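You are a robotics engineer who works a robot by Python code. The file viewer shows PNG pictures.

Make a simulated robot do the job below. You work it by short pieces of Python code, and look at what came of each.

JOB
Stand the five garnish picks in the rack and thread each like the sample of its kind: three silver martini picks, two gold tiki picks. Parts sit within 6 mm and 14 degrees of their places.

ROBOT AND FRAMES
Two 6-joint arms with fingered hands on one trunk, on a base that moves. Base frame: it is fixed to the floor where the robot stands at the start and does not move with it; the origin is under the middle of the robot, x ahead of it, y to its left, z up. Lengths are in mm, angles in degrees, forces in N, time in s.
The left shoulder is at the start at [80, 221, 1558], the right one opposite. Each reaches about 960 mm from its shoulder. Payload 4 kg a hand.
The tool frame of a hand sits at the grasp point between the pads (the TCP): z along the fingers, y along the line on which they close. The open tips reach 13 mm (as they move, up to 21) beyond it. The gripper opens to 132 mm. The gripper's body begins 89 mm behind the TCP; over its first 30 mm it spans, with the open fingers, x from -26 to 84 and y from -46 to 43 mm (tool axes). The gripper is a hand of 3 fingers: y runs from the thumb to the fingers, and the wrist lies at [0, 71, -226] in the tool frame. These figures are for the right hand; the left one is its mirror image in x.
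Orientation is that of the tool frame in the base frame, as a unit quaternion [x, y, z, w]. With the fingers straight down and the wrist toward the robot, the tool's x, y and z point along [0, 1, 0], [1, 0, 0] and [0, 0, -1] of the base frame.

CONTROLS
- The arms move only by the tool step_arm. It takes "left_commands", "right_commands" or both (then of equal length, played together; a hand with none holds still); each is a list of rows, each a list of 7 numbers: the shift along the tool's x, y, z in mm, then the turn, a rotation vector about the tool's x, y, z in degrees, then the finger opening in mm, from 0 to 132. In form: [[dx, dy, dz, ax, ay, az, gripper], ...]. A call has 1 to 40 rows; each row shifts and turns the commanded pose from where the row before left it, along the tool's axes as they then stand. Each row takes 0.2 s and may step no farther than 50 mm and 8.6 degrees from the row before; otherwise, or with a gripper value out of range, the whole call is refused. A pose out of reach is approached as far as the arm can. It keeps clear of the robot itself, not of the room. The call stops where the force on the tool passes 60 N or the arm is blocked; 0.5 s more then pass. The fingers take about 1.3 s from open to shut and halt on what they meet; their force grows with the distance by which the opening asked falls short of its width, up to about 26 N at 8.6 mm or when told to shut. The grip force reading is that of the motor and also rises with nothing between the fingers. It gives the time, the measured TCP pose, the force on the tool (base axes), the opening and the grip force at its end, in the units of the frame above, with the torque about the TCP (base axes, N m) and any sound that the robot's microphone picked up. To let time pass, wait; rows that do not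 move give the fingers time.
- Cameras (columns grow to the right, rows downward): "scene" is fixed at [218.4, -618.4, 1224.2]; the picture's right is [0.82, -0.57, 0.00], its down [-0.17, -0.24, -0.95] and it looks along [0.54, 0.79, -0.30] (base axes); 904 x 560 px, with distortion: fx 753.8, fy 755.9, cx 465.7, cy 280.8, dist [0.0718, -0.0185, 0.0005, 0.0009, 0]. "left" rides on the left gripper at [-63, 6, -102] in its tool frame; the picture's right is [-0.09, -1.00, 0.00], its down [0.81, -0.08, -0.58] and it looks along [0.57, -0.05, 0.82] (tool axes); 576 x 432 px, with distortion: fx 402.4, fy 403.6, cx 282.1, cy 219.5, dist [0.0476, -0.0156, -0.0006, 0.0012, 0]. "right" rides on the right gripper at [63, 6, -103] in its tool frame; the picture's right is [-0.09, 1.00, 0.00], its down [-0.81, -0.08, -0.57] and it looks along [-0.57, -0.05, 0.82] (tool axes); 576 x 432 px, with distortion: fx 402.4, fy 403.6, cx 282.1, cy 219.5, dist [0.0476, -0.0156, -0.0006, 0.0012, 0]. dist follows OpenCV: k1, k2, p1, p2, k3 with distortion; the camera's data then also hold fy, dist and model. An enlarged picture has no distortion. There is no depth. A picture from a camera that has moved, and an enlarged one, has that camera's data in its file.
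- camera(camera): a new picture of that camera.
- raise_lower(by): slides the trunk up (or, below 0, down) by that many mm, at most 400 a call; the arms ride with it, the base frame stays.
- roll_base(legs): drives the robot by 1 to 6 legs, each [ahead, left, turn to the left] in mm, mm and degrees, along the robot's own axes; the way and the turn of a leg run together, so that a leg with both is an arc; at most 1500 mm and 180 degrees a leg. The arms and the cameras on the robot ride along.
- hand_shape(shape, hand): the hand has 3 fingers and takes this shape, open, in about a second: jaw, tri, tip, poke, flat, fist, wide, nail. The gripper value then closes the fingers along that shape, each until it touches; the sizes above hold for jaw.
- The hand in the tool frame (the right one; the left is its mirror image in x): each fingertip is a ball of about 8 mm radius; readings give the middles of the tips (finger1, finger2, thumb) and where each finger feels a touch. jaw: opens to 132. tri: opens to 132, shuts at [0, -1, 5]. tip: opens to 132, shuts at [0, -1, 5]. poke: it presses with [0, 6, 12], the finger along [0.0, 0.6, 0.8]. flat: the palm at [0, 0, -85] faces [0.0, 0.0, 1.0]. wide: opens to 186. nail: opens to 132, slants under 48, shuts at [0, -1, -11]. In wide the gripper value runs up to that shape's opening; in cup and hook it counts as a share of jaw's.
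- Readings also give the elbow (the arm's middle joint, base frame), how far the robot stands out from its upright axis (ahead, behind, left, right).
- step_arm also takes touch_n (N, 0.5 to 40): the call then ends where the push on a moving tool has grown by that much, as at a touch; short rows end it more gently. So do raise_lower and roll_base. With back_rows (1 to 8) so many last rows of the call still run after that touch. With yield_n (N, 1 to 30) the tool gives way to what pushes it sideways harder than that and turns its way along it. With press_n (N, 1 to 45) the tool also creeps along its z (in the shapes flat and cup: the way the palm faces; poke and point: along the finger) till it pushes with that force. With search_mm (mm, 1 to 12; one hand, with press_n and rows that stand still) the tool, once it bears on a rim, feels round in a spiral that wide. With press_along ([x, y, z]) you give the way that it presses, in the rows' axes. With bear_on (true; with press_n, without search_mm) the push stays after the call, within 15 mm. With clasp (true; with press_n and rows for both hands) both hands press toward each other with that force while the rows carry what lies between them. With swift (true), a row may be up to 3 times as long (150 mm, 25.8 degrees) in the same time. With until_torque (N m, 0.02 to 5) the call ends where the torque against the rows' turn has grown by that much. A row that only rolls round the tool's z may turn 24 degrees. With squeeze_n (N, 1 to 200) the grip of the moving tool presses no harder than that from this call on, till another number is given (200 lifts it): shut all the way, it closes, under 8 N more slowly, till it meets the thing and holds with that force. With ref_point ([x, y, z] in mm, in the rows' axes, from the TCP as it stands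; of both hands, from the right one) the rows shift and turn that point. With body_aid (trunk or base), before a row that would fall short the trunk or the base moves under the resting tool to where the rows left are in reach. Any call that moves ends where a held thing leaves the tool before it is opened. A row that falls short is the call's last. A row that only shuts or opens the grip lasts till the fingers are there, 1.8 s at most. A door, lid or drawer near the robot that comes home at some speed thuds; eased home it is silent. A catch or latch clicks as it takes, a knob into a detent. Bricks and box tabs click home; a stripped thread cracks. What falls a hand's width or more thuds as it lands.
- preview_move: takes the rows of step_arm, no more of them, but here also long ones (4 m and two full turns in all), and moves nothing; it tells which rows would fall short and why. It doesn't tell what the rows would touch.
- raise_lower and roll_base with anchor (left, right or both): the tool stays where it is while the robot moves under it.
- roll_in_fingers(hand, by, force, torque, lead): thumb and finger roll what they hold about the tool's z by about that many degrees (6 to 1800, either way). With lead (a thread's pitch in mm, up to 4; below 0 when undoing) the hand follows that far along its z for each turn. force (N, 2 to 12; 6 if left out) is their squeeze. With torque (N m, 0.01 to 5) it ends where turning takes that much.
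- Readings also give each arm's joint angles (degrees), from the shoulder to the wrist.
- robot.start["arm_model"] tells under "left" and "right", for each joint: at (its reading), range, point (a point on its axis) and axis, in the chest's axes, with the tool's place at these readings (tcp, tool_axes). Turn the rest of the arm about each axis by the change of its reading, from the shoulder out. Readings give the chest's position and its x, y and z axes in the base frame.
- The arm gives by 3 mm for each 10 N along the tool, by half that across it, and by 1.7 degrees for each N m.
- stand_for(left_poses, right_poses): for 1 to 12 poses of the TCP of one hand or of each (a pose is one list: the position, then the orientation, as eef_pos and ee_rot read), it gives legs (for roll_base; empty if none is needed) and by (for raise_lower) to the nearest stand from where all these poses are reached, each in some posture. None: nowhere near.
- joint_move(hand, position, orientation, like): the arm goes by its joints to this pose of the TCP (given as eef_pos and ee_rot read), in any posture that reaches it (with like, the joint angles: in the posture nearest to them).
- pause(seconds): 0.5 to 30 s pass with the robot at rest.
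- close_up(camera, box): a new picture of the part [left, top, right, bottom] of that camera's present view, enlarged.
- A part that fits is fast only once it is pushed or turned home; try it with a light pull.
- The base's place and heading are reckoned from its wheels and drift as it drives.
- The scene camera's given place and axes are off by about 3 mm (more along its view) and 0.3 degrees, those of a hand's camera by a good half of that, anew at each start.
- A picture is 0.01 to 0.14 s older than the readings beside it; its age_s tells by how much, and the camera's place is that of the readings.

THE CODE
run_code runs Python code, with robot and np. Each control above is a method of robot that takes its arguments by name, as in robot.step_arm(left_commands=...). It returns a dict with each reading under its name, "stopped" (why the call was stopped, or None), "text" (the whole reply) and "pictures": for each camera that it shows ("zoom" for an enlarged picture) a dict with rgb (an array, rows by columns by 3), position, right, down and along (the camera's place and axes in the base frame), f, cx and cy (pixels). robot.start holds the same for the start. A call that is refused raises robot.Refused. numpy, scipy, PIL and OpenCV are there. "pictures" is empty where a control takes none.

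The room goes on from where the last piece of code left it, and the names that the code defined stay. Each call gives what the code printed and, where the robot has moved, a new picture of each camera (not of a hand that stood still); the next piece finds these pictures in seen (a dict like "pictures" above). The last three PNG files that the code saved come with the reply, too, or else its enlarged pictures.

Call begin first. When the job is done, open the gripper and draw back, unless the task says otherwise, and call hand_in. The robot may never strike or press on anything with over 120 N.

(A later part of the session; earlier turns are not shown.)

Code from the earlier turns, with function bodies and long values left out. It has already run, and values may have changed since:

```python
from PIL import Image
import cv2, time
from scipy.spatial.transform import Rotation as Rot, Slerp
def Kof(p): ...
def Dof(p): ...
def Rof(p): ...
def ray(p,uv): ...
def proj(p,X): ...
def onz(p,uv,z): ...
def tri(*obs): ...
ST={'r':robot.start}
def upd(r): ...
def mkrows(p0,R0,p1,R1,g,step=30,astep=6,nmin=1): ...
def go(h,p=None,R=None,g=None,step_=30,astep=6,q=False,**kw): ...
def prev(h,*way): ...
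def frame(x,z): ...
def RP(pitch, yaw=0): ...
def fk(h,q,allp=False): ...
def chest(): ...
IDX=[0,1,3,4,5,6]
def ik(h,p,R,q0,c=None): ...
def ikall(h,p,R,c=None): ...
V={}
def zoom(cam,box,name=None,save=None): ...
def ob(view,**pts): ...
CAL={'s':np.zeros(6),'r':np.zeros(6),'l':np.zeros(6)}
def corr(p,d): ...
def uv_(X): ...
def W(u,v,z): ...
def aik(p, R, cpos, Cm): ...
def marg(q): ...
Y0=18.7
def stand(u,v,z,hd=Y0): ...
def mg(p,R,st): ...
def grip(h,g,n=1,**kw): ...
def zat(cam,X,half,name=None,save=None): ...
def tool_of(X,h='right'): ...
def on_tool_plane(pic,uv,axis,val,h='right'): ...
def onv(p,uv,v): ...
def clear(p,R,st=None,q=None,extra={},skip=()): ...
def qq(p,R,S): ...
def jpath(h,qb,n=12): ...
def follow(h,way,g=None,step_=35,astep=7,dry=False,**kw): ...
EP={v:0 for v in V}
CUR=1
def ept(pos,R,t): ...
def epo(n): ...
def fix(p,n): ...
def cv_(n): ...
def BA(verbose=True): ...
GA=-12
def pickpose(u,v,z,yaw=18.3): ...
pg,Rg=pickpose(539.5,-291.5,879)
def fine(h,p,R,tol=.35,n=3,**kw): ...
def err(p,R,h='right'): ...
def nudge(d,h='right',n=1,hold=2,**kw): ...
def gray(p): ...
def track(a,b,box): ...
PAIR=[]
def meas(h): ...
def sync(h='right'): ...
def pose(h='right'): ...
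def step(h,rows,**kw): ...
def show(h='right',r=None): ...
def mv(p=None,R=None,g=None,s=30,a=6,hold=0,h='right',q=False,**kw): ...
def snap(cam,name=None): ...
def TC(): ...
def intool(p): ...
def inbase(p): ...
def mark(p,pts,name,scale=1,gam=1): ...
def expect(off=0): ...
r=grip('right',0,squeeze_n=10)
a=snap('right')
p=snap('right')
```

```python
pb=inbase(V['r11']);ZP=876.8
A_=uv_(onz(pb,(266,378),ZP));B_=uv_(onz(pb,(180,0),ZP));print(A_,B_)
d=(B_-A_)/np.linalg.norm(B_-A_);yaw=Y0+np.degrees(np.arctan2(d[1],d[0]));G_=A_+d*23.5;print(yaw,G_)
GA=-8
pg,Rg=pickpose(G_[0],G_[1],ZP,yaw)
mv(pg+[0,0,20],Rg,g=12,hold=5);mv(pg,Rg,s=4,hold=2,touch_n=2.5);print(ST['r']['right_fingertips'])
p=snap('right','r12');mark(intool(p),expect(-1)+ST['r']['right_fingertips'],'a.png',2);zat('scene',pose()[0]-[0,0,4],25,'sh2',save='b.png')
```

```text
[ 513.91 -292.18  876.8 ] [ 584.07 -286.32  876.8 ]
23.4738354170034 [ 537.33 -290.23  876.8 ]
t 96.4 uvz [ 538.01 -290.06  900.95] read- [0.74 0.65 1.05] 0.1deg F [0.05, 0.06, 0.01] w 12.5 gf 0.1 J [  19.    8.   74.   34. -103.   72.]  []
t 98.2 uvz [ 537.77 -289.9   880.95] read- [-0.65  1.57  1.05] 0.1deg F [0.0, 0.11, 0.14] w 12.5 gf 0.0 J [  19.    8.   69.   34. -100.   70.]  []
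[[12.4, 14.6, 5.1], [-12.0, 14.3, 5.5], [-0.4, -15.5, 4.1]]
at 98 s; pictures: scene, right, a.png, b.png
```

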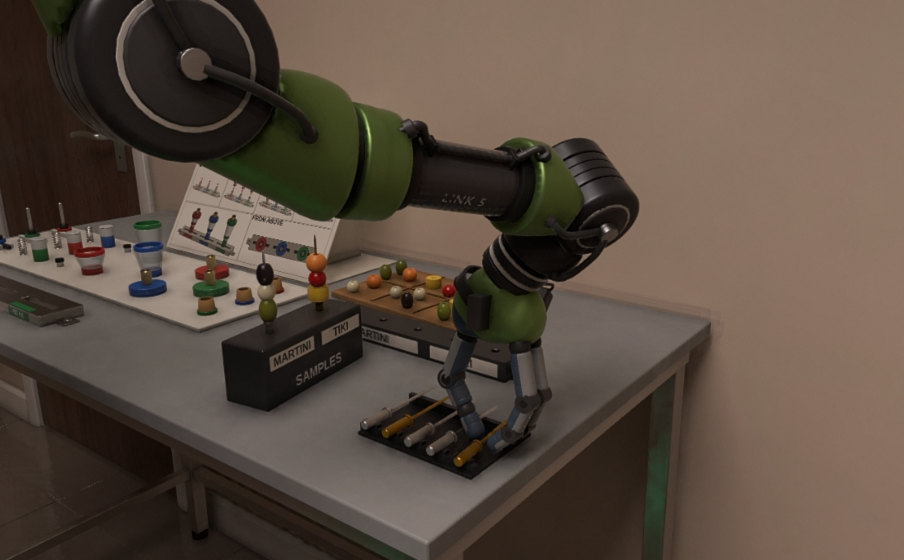

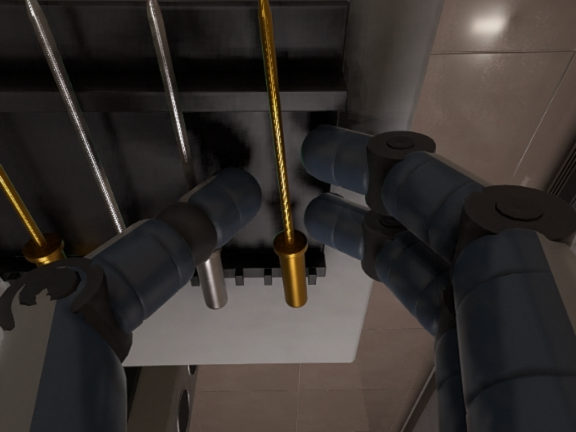

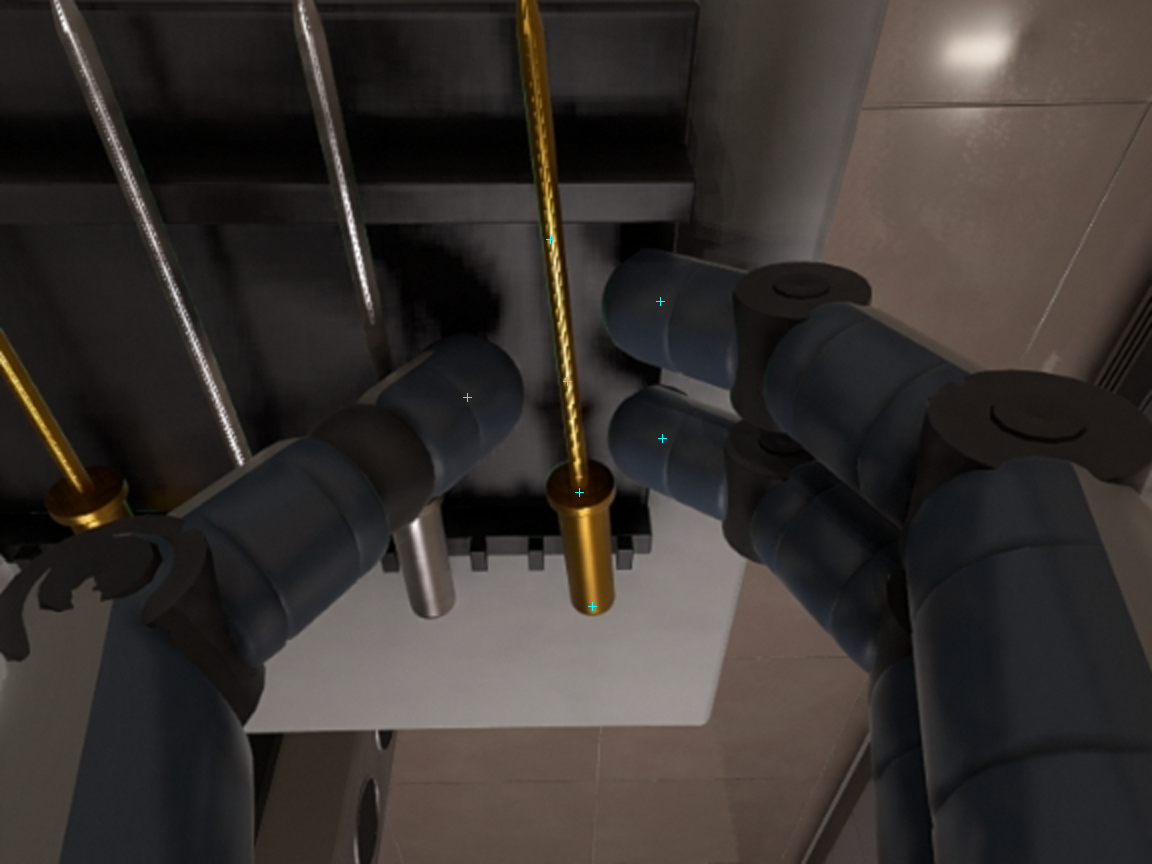

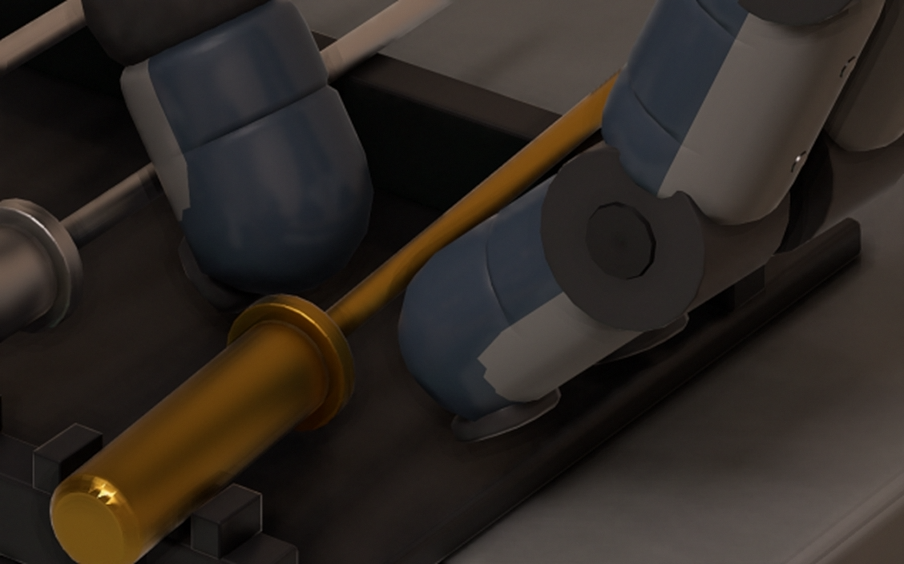

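```python
ps=fix(V['sh2'],'s');P_,R_=pose();T=[P_+R_@t for t in ST['r']['right_fingertips']]
print(proj(ps,T))
sh=(np.array([278,198])-proj(ps,T[2])+np.array([487,332])-proj(ps,T[1]))/2;print('shift px',sh,'mm',sh/ps['f']*np.linalg.norm(P_-ps['position']))
for uv in [(333,322),(460,217),(600,100),(91,527)]: print(on_tool_plane(ps,np.array(uv)-sh,1,0.3),on_tool_plane(ps,np.array(uv),1,0.3))
```

```text
[[643.64 283.39]
 [509.21 367.92]
 [286.24 229.41]]
shift px [-15.23 -33.66] mm [-1.39 -3.08]
[-15.87   0.3    6.99] [-19.14   0.3    2.82]
[6.58 0.3  4.03] [ 3.11  0.3  -0.23]
[32.72  0.3   0.46] [29.01  0.3  -3.91]
[-55.56   0.3   12.68] [-58.48   0.3    8.68]
at 98 s; pictures: none, as the robot has not moved
```

```python
ZP=875.8
mv(pose()[0]-[0,0,1.1],hold=2,touch_n=2.5)
r=step('right',[[0,0,0,0,0,0,g] for g in (9,7,5,3.5,2.5,1.5,1,1,1,1)],squeeze_n=6)
def hs(r=None):
    r=r or ST['r'];print('w',r['right_gripper_width'],'gf',r['right_grasp_force'],'tips',r['right_fingertips'],'touch',r.get('right_touch'),'F',r.get('right_mean force'),r['stopped'] or '')
hs()
p=snap('right','r12');mark(intool(p),expect(-1)+ST['r']['right_fingertips'],'a.png',2);zat('scene',pose()[0]-[0,0,4],25,'sh2',save='b.png')
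```

```text
t 99.2 uvz [ 537.57 -290.01  880.08] read- [-1.13 -0.62  1.32] 0.1deg F [0.18, 0.01, 0.03] w 12.4 gf 0.1 J [  19.    8.   69.   34. -100.   69.]  []
w 4.0 gf 6.3 tips [[12.5, 7.7, 3.9], [-12.5, 6.7, 4.2], [0.4, -8.7, 2.8]] touch [[11.7, 2.5, 3.3], [-11.5, 1.7, 4.7], [-0.2, -0.7, 4.2]] F [0.11, 0.3, 0.09]
at 102 s; pictures: scene, right, a.png, b.png
```

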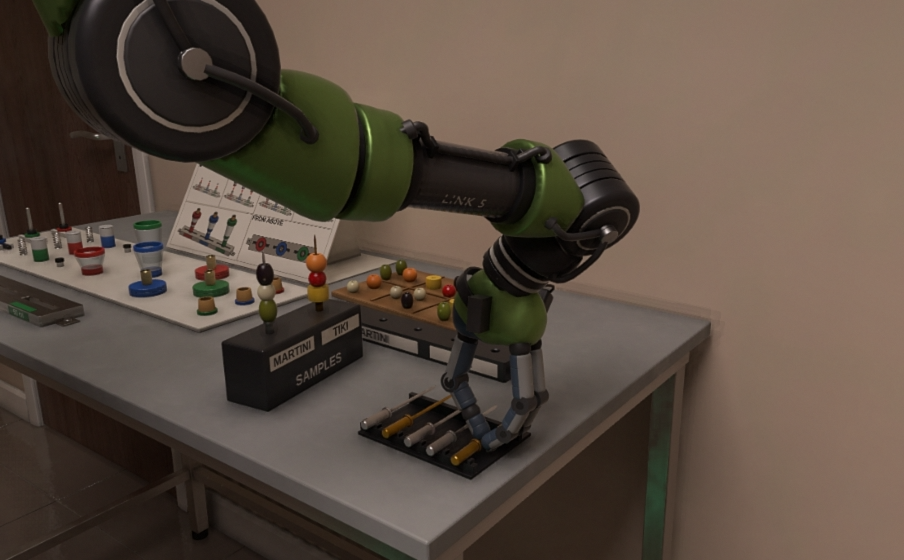

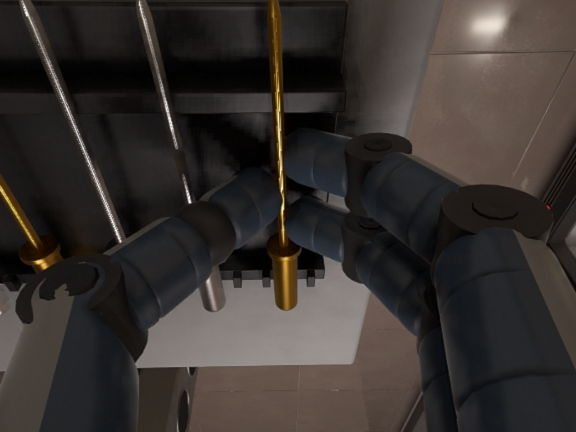

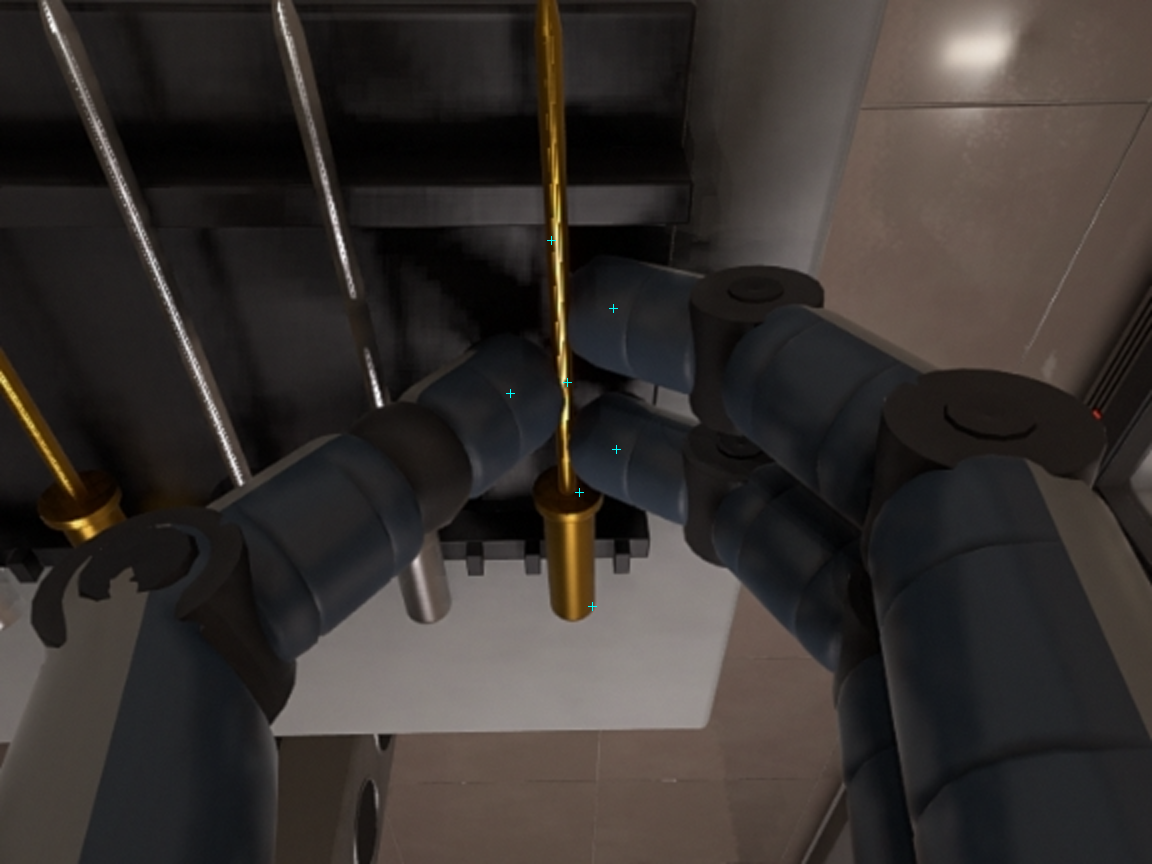

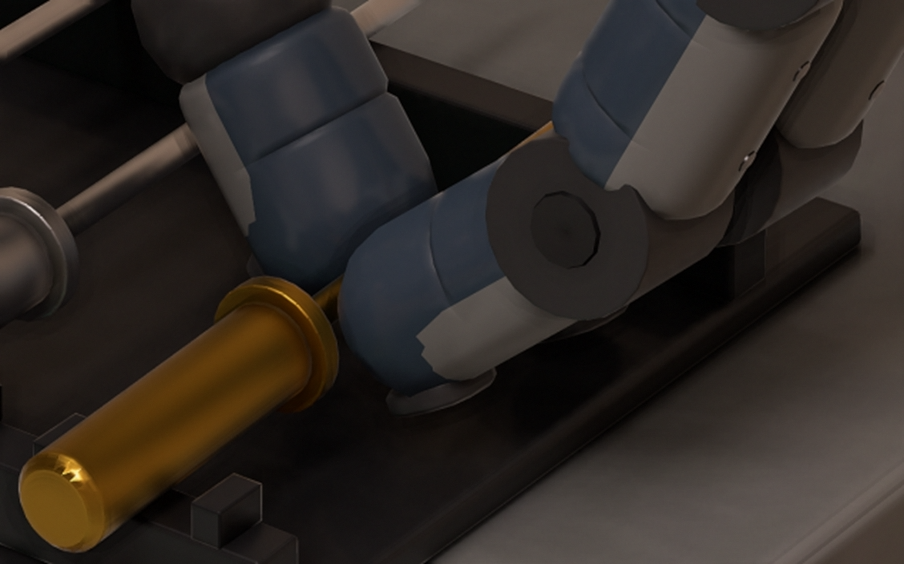

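```python
ref=snap('right')
mv(pose()[0]+[0,0,12],s=3);mv(pose()[0]+[0,0,30],s=10,hold=2);hs()
p=snap('right','r12');mark(intool(p),expect(-1)+ST['r']['right_fingertips'],'a.png',2);zat('scene',pose()[0]-[0,0,4],45,'sh2',save='b.png')
```

```text
t 103.0 uvz [ 537.57 -290.07  891.99] read- [ 0.01 -0.32 -0.49] 0.1deg F [-0.8, -0.6, -1.0] w 3.0 gf 5.9 J [  19.    8.   72.   34. -102.   70.]  []
t 105.0 uvz [ 536.7  -289.56  922.5 ] read- [0. 0. 0.] 0.0deg F [-0.47, -0.08, -0.04] w 0.0 gf 4.3 J [  20.    7.   79.   35. -106.   74.] STOP stopped in row 5 (right hand): the held thing left the tool; the commanded pose is now the measured one []
w 0.0 gf 4.3 tips [[12.5, 6.8, 5.7], [-11.7, 5.6, 4.1], [0.6, -5.6, 3.0]] touch None F [-0.47, -0.08, -0.04] stopped in row 5 (right hand): the held thing left the tool; the commanded pose is now the measured one
at 106 s; pictures: scene, right, a.png, b.png
```

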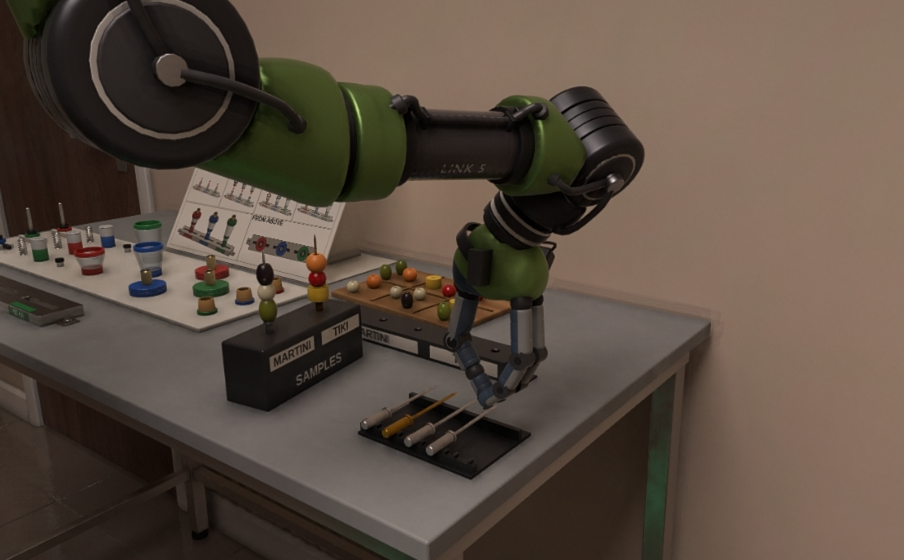

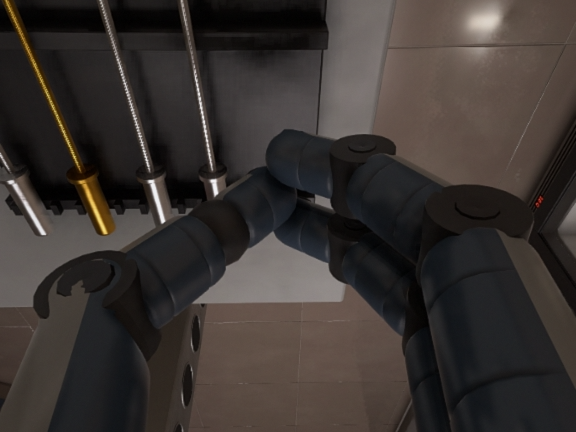

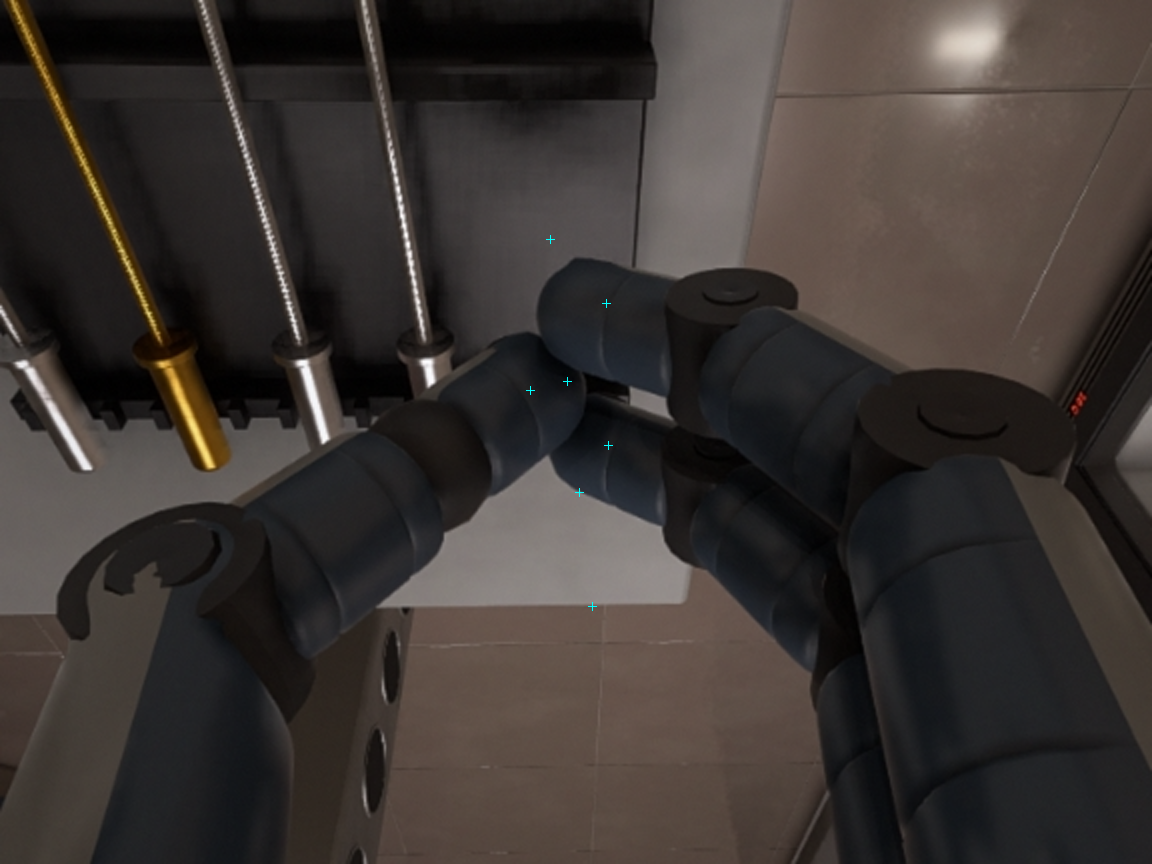

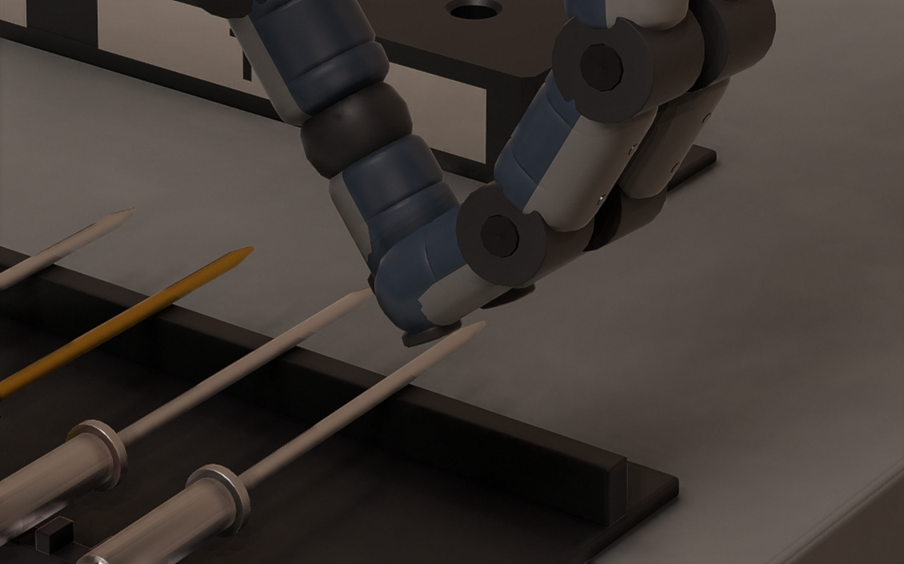

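```python
print([l for l in ST['r']['text'].split('\n') if not l.startswith('left')])
mv(pose()[0]+[0,0,40],RP(0,Y0),g=132)
way=[(W(520,-400,1000),RP(25,Y0))]
if follow('right',way,dry=True): follow('right',way)
p=snap('right','r13');Image.fromarray(np.clip((p['rgb']/255.)**.7*255,0,255).astype('uint8')).resize((1152,864)).save('a.png')
```

```text
['clock: 105.0', 'right_eef_pos: [601.2, -102.2, 922.5]', 'right_ee_rot: [0.977, 0.204, -0.069, 0.014]', 'right_wrist_force: [-0.4, -0.5, 0.0]', 'right_mean force: [-0.47, -0.08, -0.04]', 'right_torque: [0.01, 0.01, -0.02]', 'right_gripper_width: 0.0', 'right_grasp_force: 4.3', 'right_shape: jaw', 'right_fingertips: [[12.5, 6.8, 5.7], [-11.7, 5.6, 4.1], [0.6, -5.6, 3.0]]', 'right_joint angles: [19.5, 6.6, 0.0, 78.6, 35.0, -106.5, 73.8]', 'right_elbow: [321.0, -157.8, 1213.7]', "right joints allow a turn about the tool's z of: [90.0, -10.0]", 'trunk travel left (down, up): [-834.0, 6.0]', 'robot x, y, heading: [89.0, 19.1, 20.0]', 'stands out: [546.0, 290.0, 590.0, 421.0]', 'chest position: [90.3, 20.0, 1581.2]', 'chest axes: [[0.9386, 0.3449, -0.0013], [-0.3449, 0.9386, 0.0001], [0.0012, 0.0003, 1.0]]', 'stopped in row 5 (right hand): the held thing left the tool; the commanded pose is now the measured one']
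t 107.5 uvz [ 536.81 -289.6   962.51] read- [ 0.64 -0.22  0.09] 0.2deg F [-0.4, 0.0, 0.3] w 131.3 gf 0.1 J [  22.    0.   93.   39. -106.   76.]  []
4 every row is in reach
t 109.0 uvz [ 519.97 -400.47 1000.56] read- [-0.04 -0.7   0.84] 0.1deg F [-0.2, -0.1, -0.3] w 131.3 gf 0.0 J [  46.   -5.  102.   46. -107.   46.]  []
at 109 s; pictures: scene, right, a.png
```

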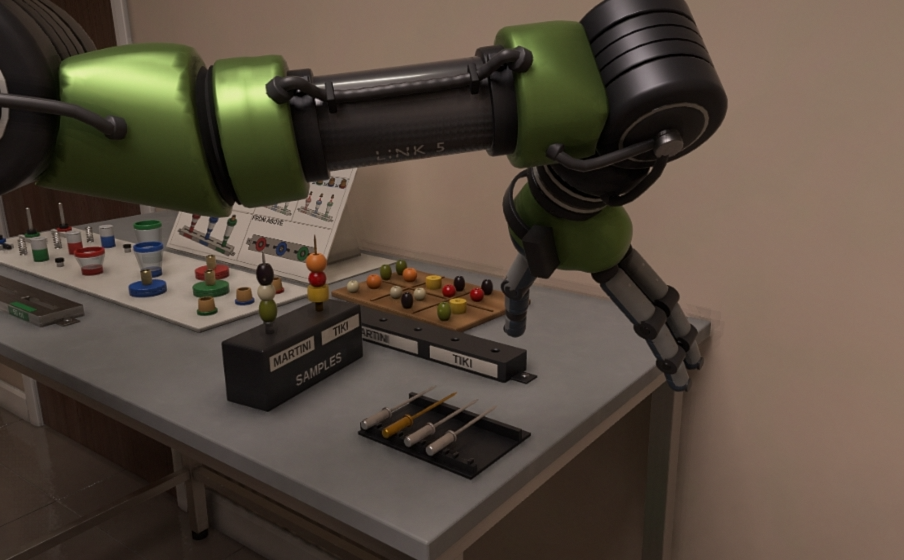

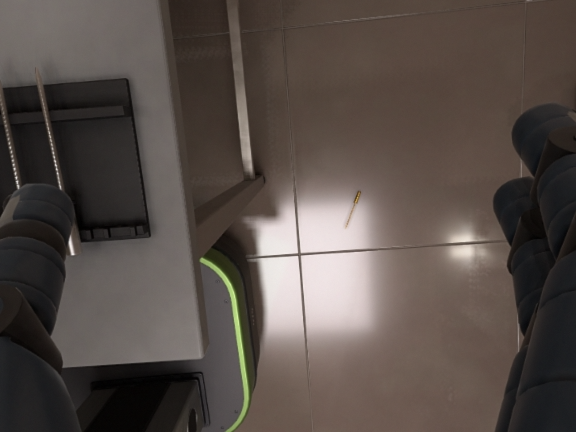

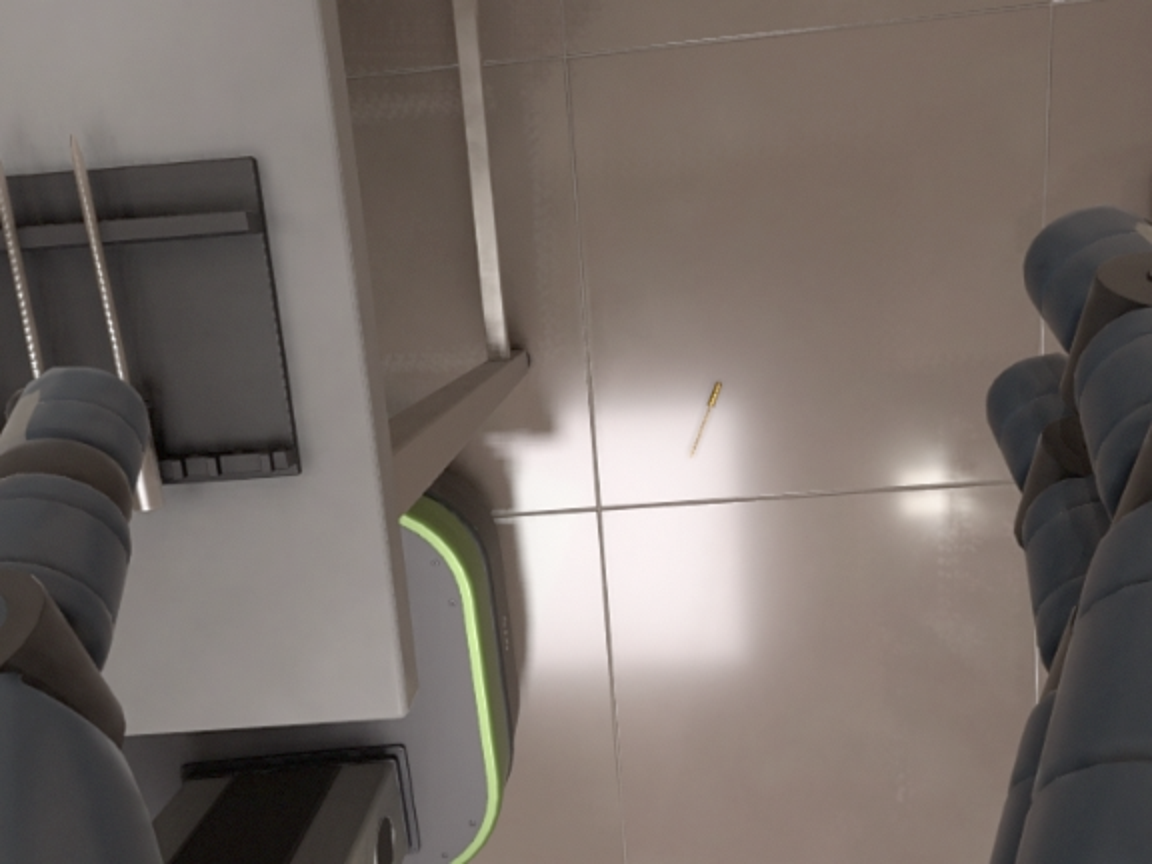

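```python
z=zoom('right',[305,170,405,245],'r14','a.png');EP['r14']=CUR
pb=inbase(V['r13']);Fh=uv_(onz(pb,(359,191),5));Ft=uv_(onz(pb,(346,228),2));print(Fh,Ft,np.linalg.norm(Fh-Ft))
dF=(Ft-Fh)/np.linalg.norm(Ft-Fh);yF=np.degrees(np.arctan2(dF[1],dF[0]));print(yF)
Gf=Fh+dF*20
res=[]
for hd in (-50,-40,-30,-20,-10,0):
  for u in (-150,-100,-50,0,50):
    for v in (-350,-280,-210,-140,-70):
      for cz in (760,):
        S=stand(u,v,cz,Y0+hd);ms=[]
        for k in (0,1):
            m=[];
            for zz in (0,120):
                s=aik(W(Gf[0],Gf[1],zz),RP(0,Y0+yF),*S);m.append(marg(s[k]) if s else -99)
            if min(m)>-20: res.append((round(min(m)),hd,u,v,k,np.round(s[k][IDX]).tolist(),np.round(S[1].T@(W(Gf[0],Gf[1],0)-S[0]))[:2].tolist()))
res.sort(reverse=True)
for x in res[:25]: print(x)
```

```text
[ 401.86 -568.2     5.  ] [ 300.53 -527.11    2.  ] 109.3840577942271
157.9292894810372
(33, 0, 50, -70, 0, [35.0, -5.0, 95.0, -39.0, -82.0, -100.0], [333.0, -491.0])
(31, 0, 0, -70, 0, [31.0, 2.0, 88.0, -40.0, -84.0, -97.0], [383.0, -491.0])
(31, -10, 50, -70, 0, [21.0, -0.0, 90.0, -40.0, -84.0, -96.0], [413.0, -425.0])
(30, 0, -50, -70, 0, [28.0, 9.0, 79.0, -40.0, -85.0, -93.0], [433.0, -491.0])
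(29, -10, 0, -70, 0, [17.0, 6.0, 82.0, -40.0, -86.0, -93.0], [463.0, -417.0])
(29, -10, -50, -70, 0, [14.0, 14.0, 72.0, -40.0, -86.0, -89.0], [512.0, -408.0])
(29, -20, 50, -70, 0, [8.0, 5.0, 84.0, -40.0, -86.0, -93.0], [481.0, -347.0])
(29, -20, 0, -70, 0, [5.0, 12.0, 74.0, -40.0, -86.0, -90.0], [528.0, -330.0])
(29, -30, 50, -70, 0, [-4.0, 11.0, 76.0, -40.0, -86.0, -91.0], [534.0, -258.0])
(27, 0, 50, -140, 0, [25.0, -10.0, 100.0, -40.0, -88.0, -92.0], [333.0, -421.0])
(25, 0, 0, -140, 0, [22.0, -3.0, 93.0, -40.0, -90.0, -90.0], [383.0, -421.0])
(25, -40, 50, -140, 0, [-23.0, 14.0, 72.0, -40.0, -90.0, -84.0], [526.0, -108.0])
(24, 0, 50, -140, 1, [25.0, -10.0, 100.0, 140.0, 88.0, 88.0], [333.0, -421.0])
(24, 0, 0, -70, 1, [31.0, 2.0, 88.0, 140.0, 84.0, 83.0], [383.0, -491.0])
(24, 0, 0, -140, 1, [22.0, -3.0, 93.0, 140.0, 90.0, 90.0], [383.0, -421.0])
(24, 0, -50, -70, 1, [28.0, 9.0, 79.0, 140.0, 85.0, 87.0], [433.0, -491.0])
(24, 0, -50, -140, 1, [19.0, 4.0, 85.0, 140.0, 91.0, 93.0], [433.0, -421.0])
(24, 0, -50, -140, 0, [19.0, 4.0, 85.0, -40.0, -91.0, -87.0], [433.0, -421.0])
(24, 0, -100, -140, 1, [17.0, 12.0, 75.0, 140.0, 91.0, 96.0], [483.0, -421.0])
(24, 0, -100, -140, 0, [17.0, 12.0, 75.0, -40.0, -91.0, -84.0], [483.0, -421.0])
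(24, -10, 50, -70, 1, [21.0, -0.0, 90.0, 140.0, 84.0, 84.0], [413.0, -425.0])
(24, -10, 50, -140, 1, [11.0, -5.0, 95.0, 140.0, 91.0, 91.0], [401.0, -356.0])
(24, -10, 50, -140, 0, [11.0, -5.0, 95.0, -40.0, -91.0, -89.0], [401.0, -356.0])
(24, -10, 0, -70, 1, [17.0, 6.0, 82.0, 140.0, 86.0, 87.0], [463.0, -417.0])
(24, -10, -50, -70, 1, [14.0, 14.0, 72.0, 140.0, 86.0, 91.0], [512.0, -408.0])
at 109 s; pictures: a.png
```

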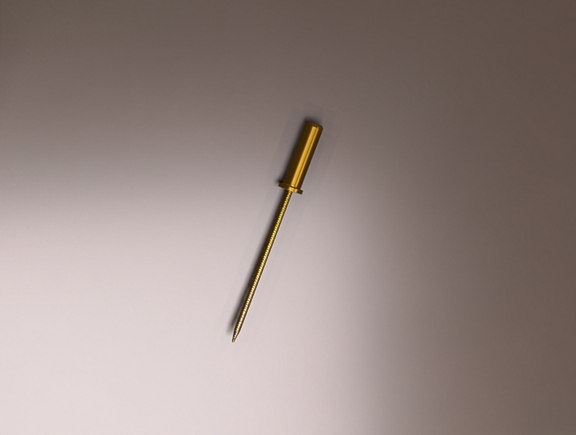

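```python
sync('left')
way=jpath('left',[78,5,0,120,-24,-85,-40],6)
print([uv_(P) for P,R in way])
if follow('left',way,dry=True): follow('left',way)
way=[(W(450,-460,1000),RP(25,Y0-25))]
if follow('right',way,dry=True): follow('right',way)
r=upd(robot.roll_base(legs=[[-110,0,0],[0,-90,0]]));sync();sync('left');print(r['stopped'],r['robot x, y, heading'],r['stands out'],uv_(r['right_elbow']),uv_(r['left_elbow']));show();show('left')
```

```text
[array([ 329.07,  601.24, 1163.19]), array([ 318.42,  638.35, 1175.94]), array([ 303.82,  675.16, 1191.06]), array([ 285.23,  711.13, 1208.55]), array([ 262.69,  745.74, 1228.39]), array([ 236.3 ,  778.44, 1250.54])]
12 every row is in reach
t 112.0 uvz [ 236.11  779.05 1249.76] read- [-0.3   0.92 -1.16] 0.2deg F [-0.3, 0.1, 0.3] w 29.6 gf 0.1 J [ 78.   5. 120. -24. -85. -40.]  []
4 every row is in reach
t 113.5 uvz [ 450.21 -460.48 1000.76] read- [ 0.31 -0.71  1.14] 0.2deg F [0.7, 0.4, 1.2] w 131.3 gf 0.1 J [ 60. -12. 108.  46. -99.  54.]  []
None [13.0, -107.3, 20.1] [399.0, 290.0, 812.0, 542.0] [  47.59 -288.59 1207.4 ] [  67.15  188.42 1210.5 ]
t 116.4 uvz [ 342.06 -554.86 1002.6 ] read- [0. 0. 0.] 0.0deg F [0.1, 0.4, 0.6] w 131.3 gf 0.1 J [ 60. -12. 108.  46. -99.  54.]  []
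t 116.4 uvz [ 129.52  687.68 1248.4 ] read- [0. 0. 0.] 0.0deg F [0.9, -0.2, -0.3] w 29.6 gf 0.1 J [ 78.   5. 120. -24. -85. -40.]  []
at 116 s; pictures: scene, right, left
```

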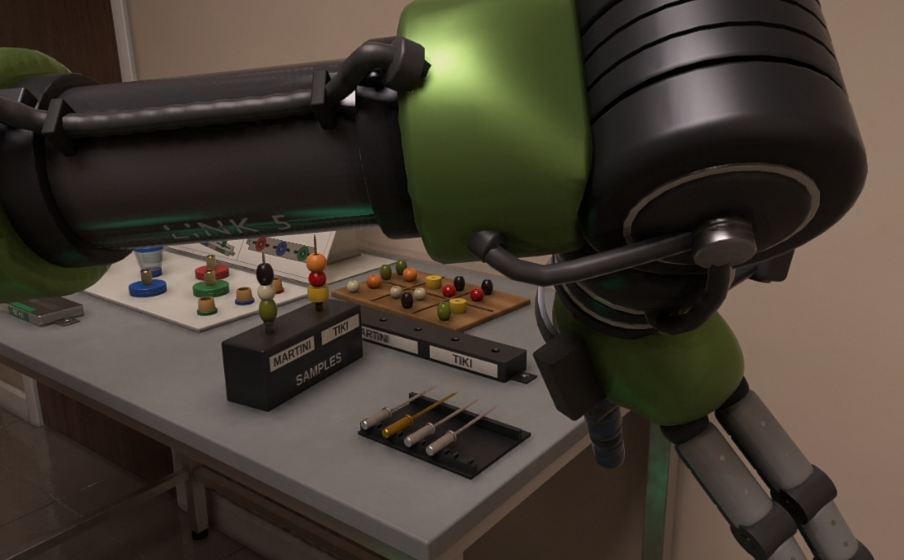

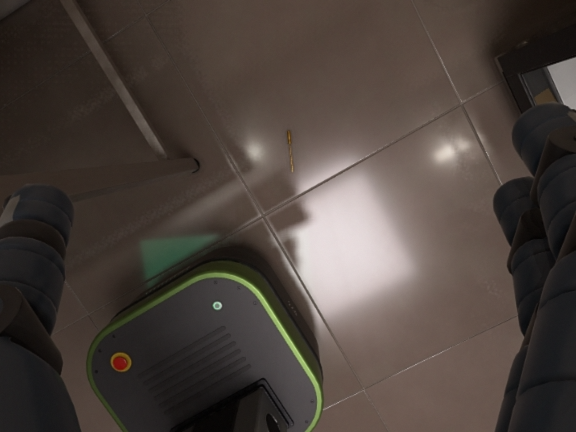

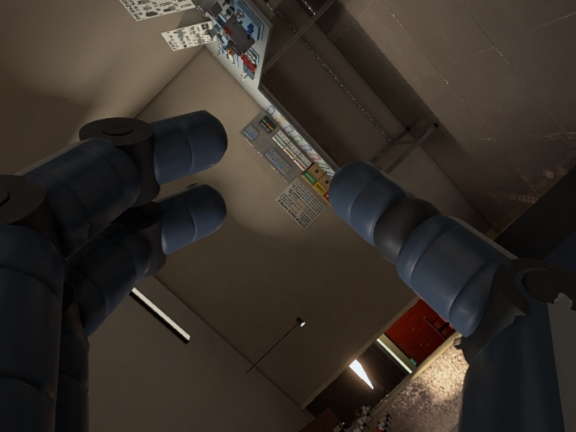

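```python
r=upd(robot.raise_lower(by=-400));print(r['stopped'])
r=upd(robot.raise_lower(by=-330));print(r['stopped'],r['chest position'],r['trunk travel left (down, up)']);sync();sync('left');show()
c,C=chest();tgt=W(400,-620,200);Rf=RP(15,Y0+yF);print([np.round(q) for q in aik(tgt,Rf,c,C)])
qa=np.array(ST['r']['right_joint angles']);qb=aik(tgt,Rf,c,C)[0]
for P,R in jpath('right',qb,8): print(uv_(P),uv_(R[:,2]))
```

```text
None
None [16.7, -104.8, 851.9] [-104.0, 736.0]
t 126.5 uvz [ 340.63 -556.91  273.  ] read- [0. 0. 0.] 0.0deg F [-1.6, -1.0, 0.3] w 131.3 gf 0.0 J [ 60. -12. 109.  46. -99.  54.]  []
[array([  32.,   19.,    0.,   62.,  -42.,  -89., -100.]), array([ 32.,  19.,   0.,  62., 138.,  89.,  80.])]
[ 361.33 -589.58  253.34] [ 0.43 -0.29 -0.85]
[ 385.38 -610.    238.31] [ 0.5  -0.33 -0.81]
[ 408.89 -618.08  224.45] [ 0.56 -0.27 -0.78]
[ 426.87 -616.42  210.07] [ 0.57 -0.16 -0.81]
[ 435.14 -609.91  196.13] [ 0.49 -0.02 -0.87]
[ 432.04 -604.63  186.18] [ 0.32  0.09 -0.94]
[ 419.7  -605.98  185.5 ] [ 0.06  0.14 -0.99]
[ 404.01 -616.88  199.53] [-0.24  0.1  -0.97]
at 126 s; pictures: scene, right, left
```

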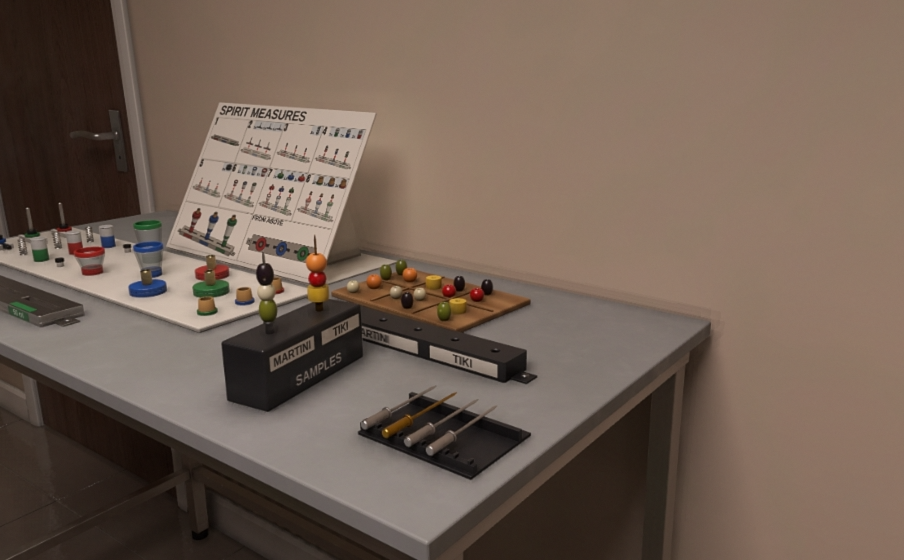

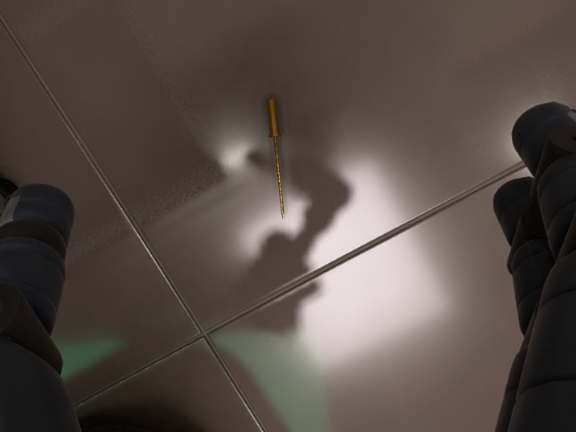

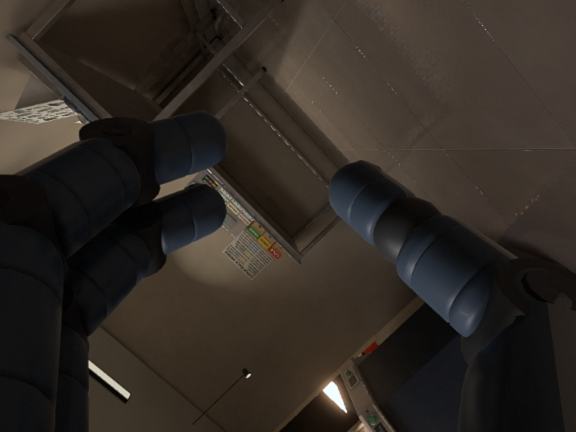

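```python
pb=inbase(snap('right'));Fh=uv_(onz(pb,(271.5,99),5));Ft=uv_(onz(pb,(283,218),2));print(Fh,Ft,np.linalg.norm(Fh-Ft))
dF=(Ft-Fh)/np.linalg.norm(Ft-Fh);yF=np.degrees(np.arctan2(dF[1],dF[0]));print(yF);Gf=Fh+dF*20
def jm(p,R,like,h='right'):
    r=upd(robot.joint_move(hand=h,position=list(map(float,p)),orientation=list(Rot.from_matrix(R).as_quat()),like=list(map(float,like))));sync(h);show(h);return r
jm(tgt,Rf,qb)
r=upd(robot.raise_lower(by=-80));sync();sync('left')
Rf=RP(0,Y0+yF)
if follow('right',[(W(Gf[0],Gf[1],60),Rf),(W(Gf[0],Gf[1],-4),Rf)],dry=True):
    mv(W(Gf[0],Gf[1],60),Rf)
    upd(robot.hand_shape(shape='nail',hand='right'));grip('right',24,3,squeeze_n=200)
    p=snap('right','r15')
```

```text
[ 401.01 -569.85    5.  ] [ 298.88 -522.96    2.  ] 112.41318555414973
155.340868300955
t 130.1 uvz [ 399.66 -620.49  199.9 ] read- [0. 0. 0.] 0.0deg F [0.2, 0.1, 0.1] w 131.3 gf 0.0 J [  33.   18.   64.  -42.  -89. -101.]  []
5 every row is in reach
t 133.1 uvz [ 383.39 -561.3    59.92] read- [ 0.83  0.3  -0.12] 0.1deg F [0.4, 0.2, 0.1] w 131.3 gf 0.0 J [ 28.   4.  73. -41. -79. -83.]  []
w 23.4 gf 0.1 tips [[11.4, 19.5, -10.7], [-11.4, 18.6, -10.4], [-0.2, -20.2, -13.5]] {} None
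at 136 s; pictures: scene, right, left
```

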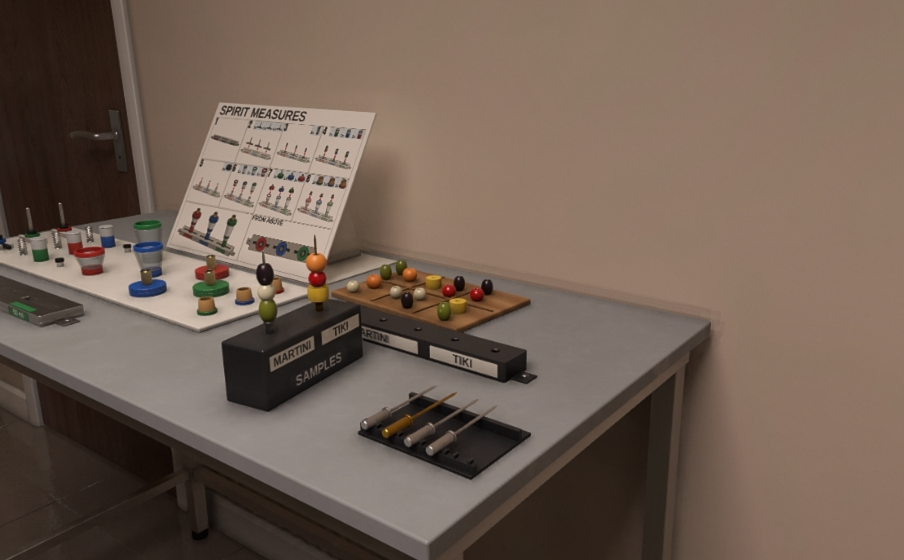

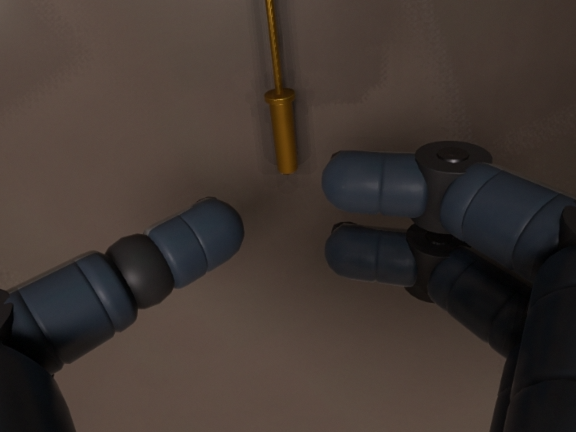

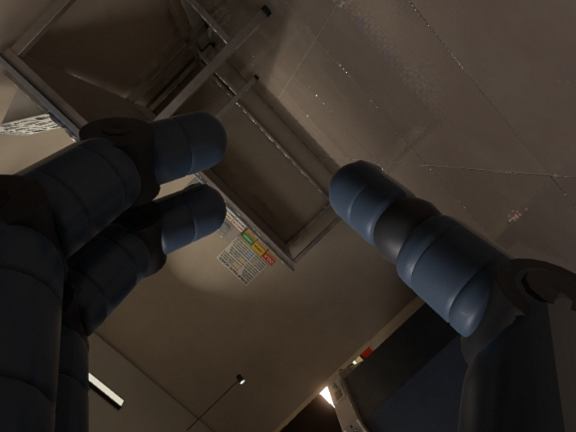

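```python
pb=inbase(V['r15']);A_=onz(pb,(280,94.5),5.5);B_=onz(pb,(269,0),4.5);E_=onz(pb,(286.5,169),5);print(uv_(A_),uv_(B_),uv_(E_),np.linalg.norm(A_-E_))
d=B_-E_;d[2]=0;d/=np.linalg.norm(d);yaw=np.degrees(np.arctan2(d[1],d[0]));Rf=RP(0,yaw);G_=A_+d*23;print(yaw-Y0)
mv([G_[0],G_[1],15],Rf,g=16,hold=3)
r=mv([G_[0],G_[1],-8],Rf,s=2,touch_n=2);hs()
p=snap('right','r16');mark(intool(p),ST['r']['right_fingertips'],'a.png',2,.7)
```

```text
[ 371.02 -555.26    5.5 ] [ 341.77 -542.63    4.5 ] [ 400.57 -569.14    5.  ] 32.64984862218243
155.73207846241885
t 137.5 uvz [ 350.65 -545.73   14.84] read- [ 0.88  0.12 -0.24] 0.1deg F [-0.04, 0.0, -0.32] w 15.0 gf 0.1 J [ 28.   1.  68. -42. -73. -78.]  []
t 140.2 uvz [ 350.39 -546.17   -0.8 ] read- [0. 0. 0.] 0.0deg F [0.0, -0.5, 0.4] w 15.5 gf 0.1 J [ 28.   2.  63. -43. -70. -76.] STOP stopped in row 11 (right hand): the force on the tool changed by as much as was asked; the commanded pose now lies on the row's line, as far along as the tool got []
w 15.5 gf 0.1 tips [[12.3, 15.4, -11.3], [-12.1, 14.6, -11.0], [0.2, -17.2, -11.3]] touch [None, None, [-0.1, -15.1, -1.4]] F None stopped in row 11 (right hand): the force on the tool changed by as much as was asked; the commanded pose now lies on the row's line, as far along as the tool got
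at 140 s; pictures: scene, right, a.png
```

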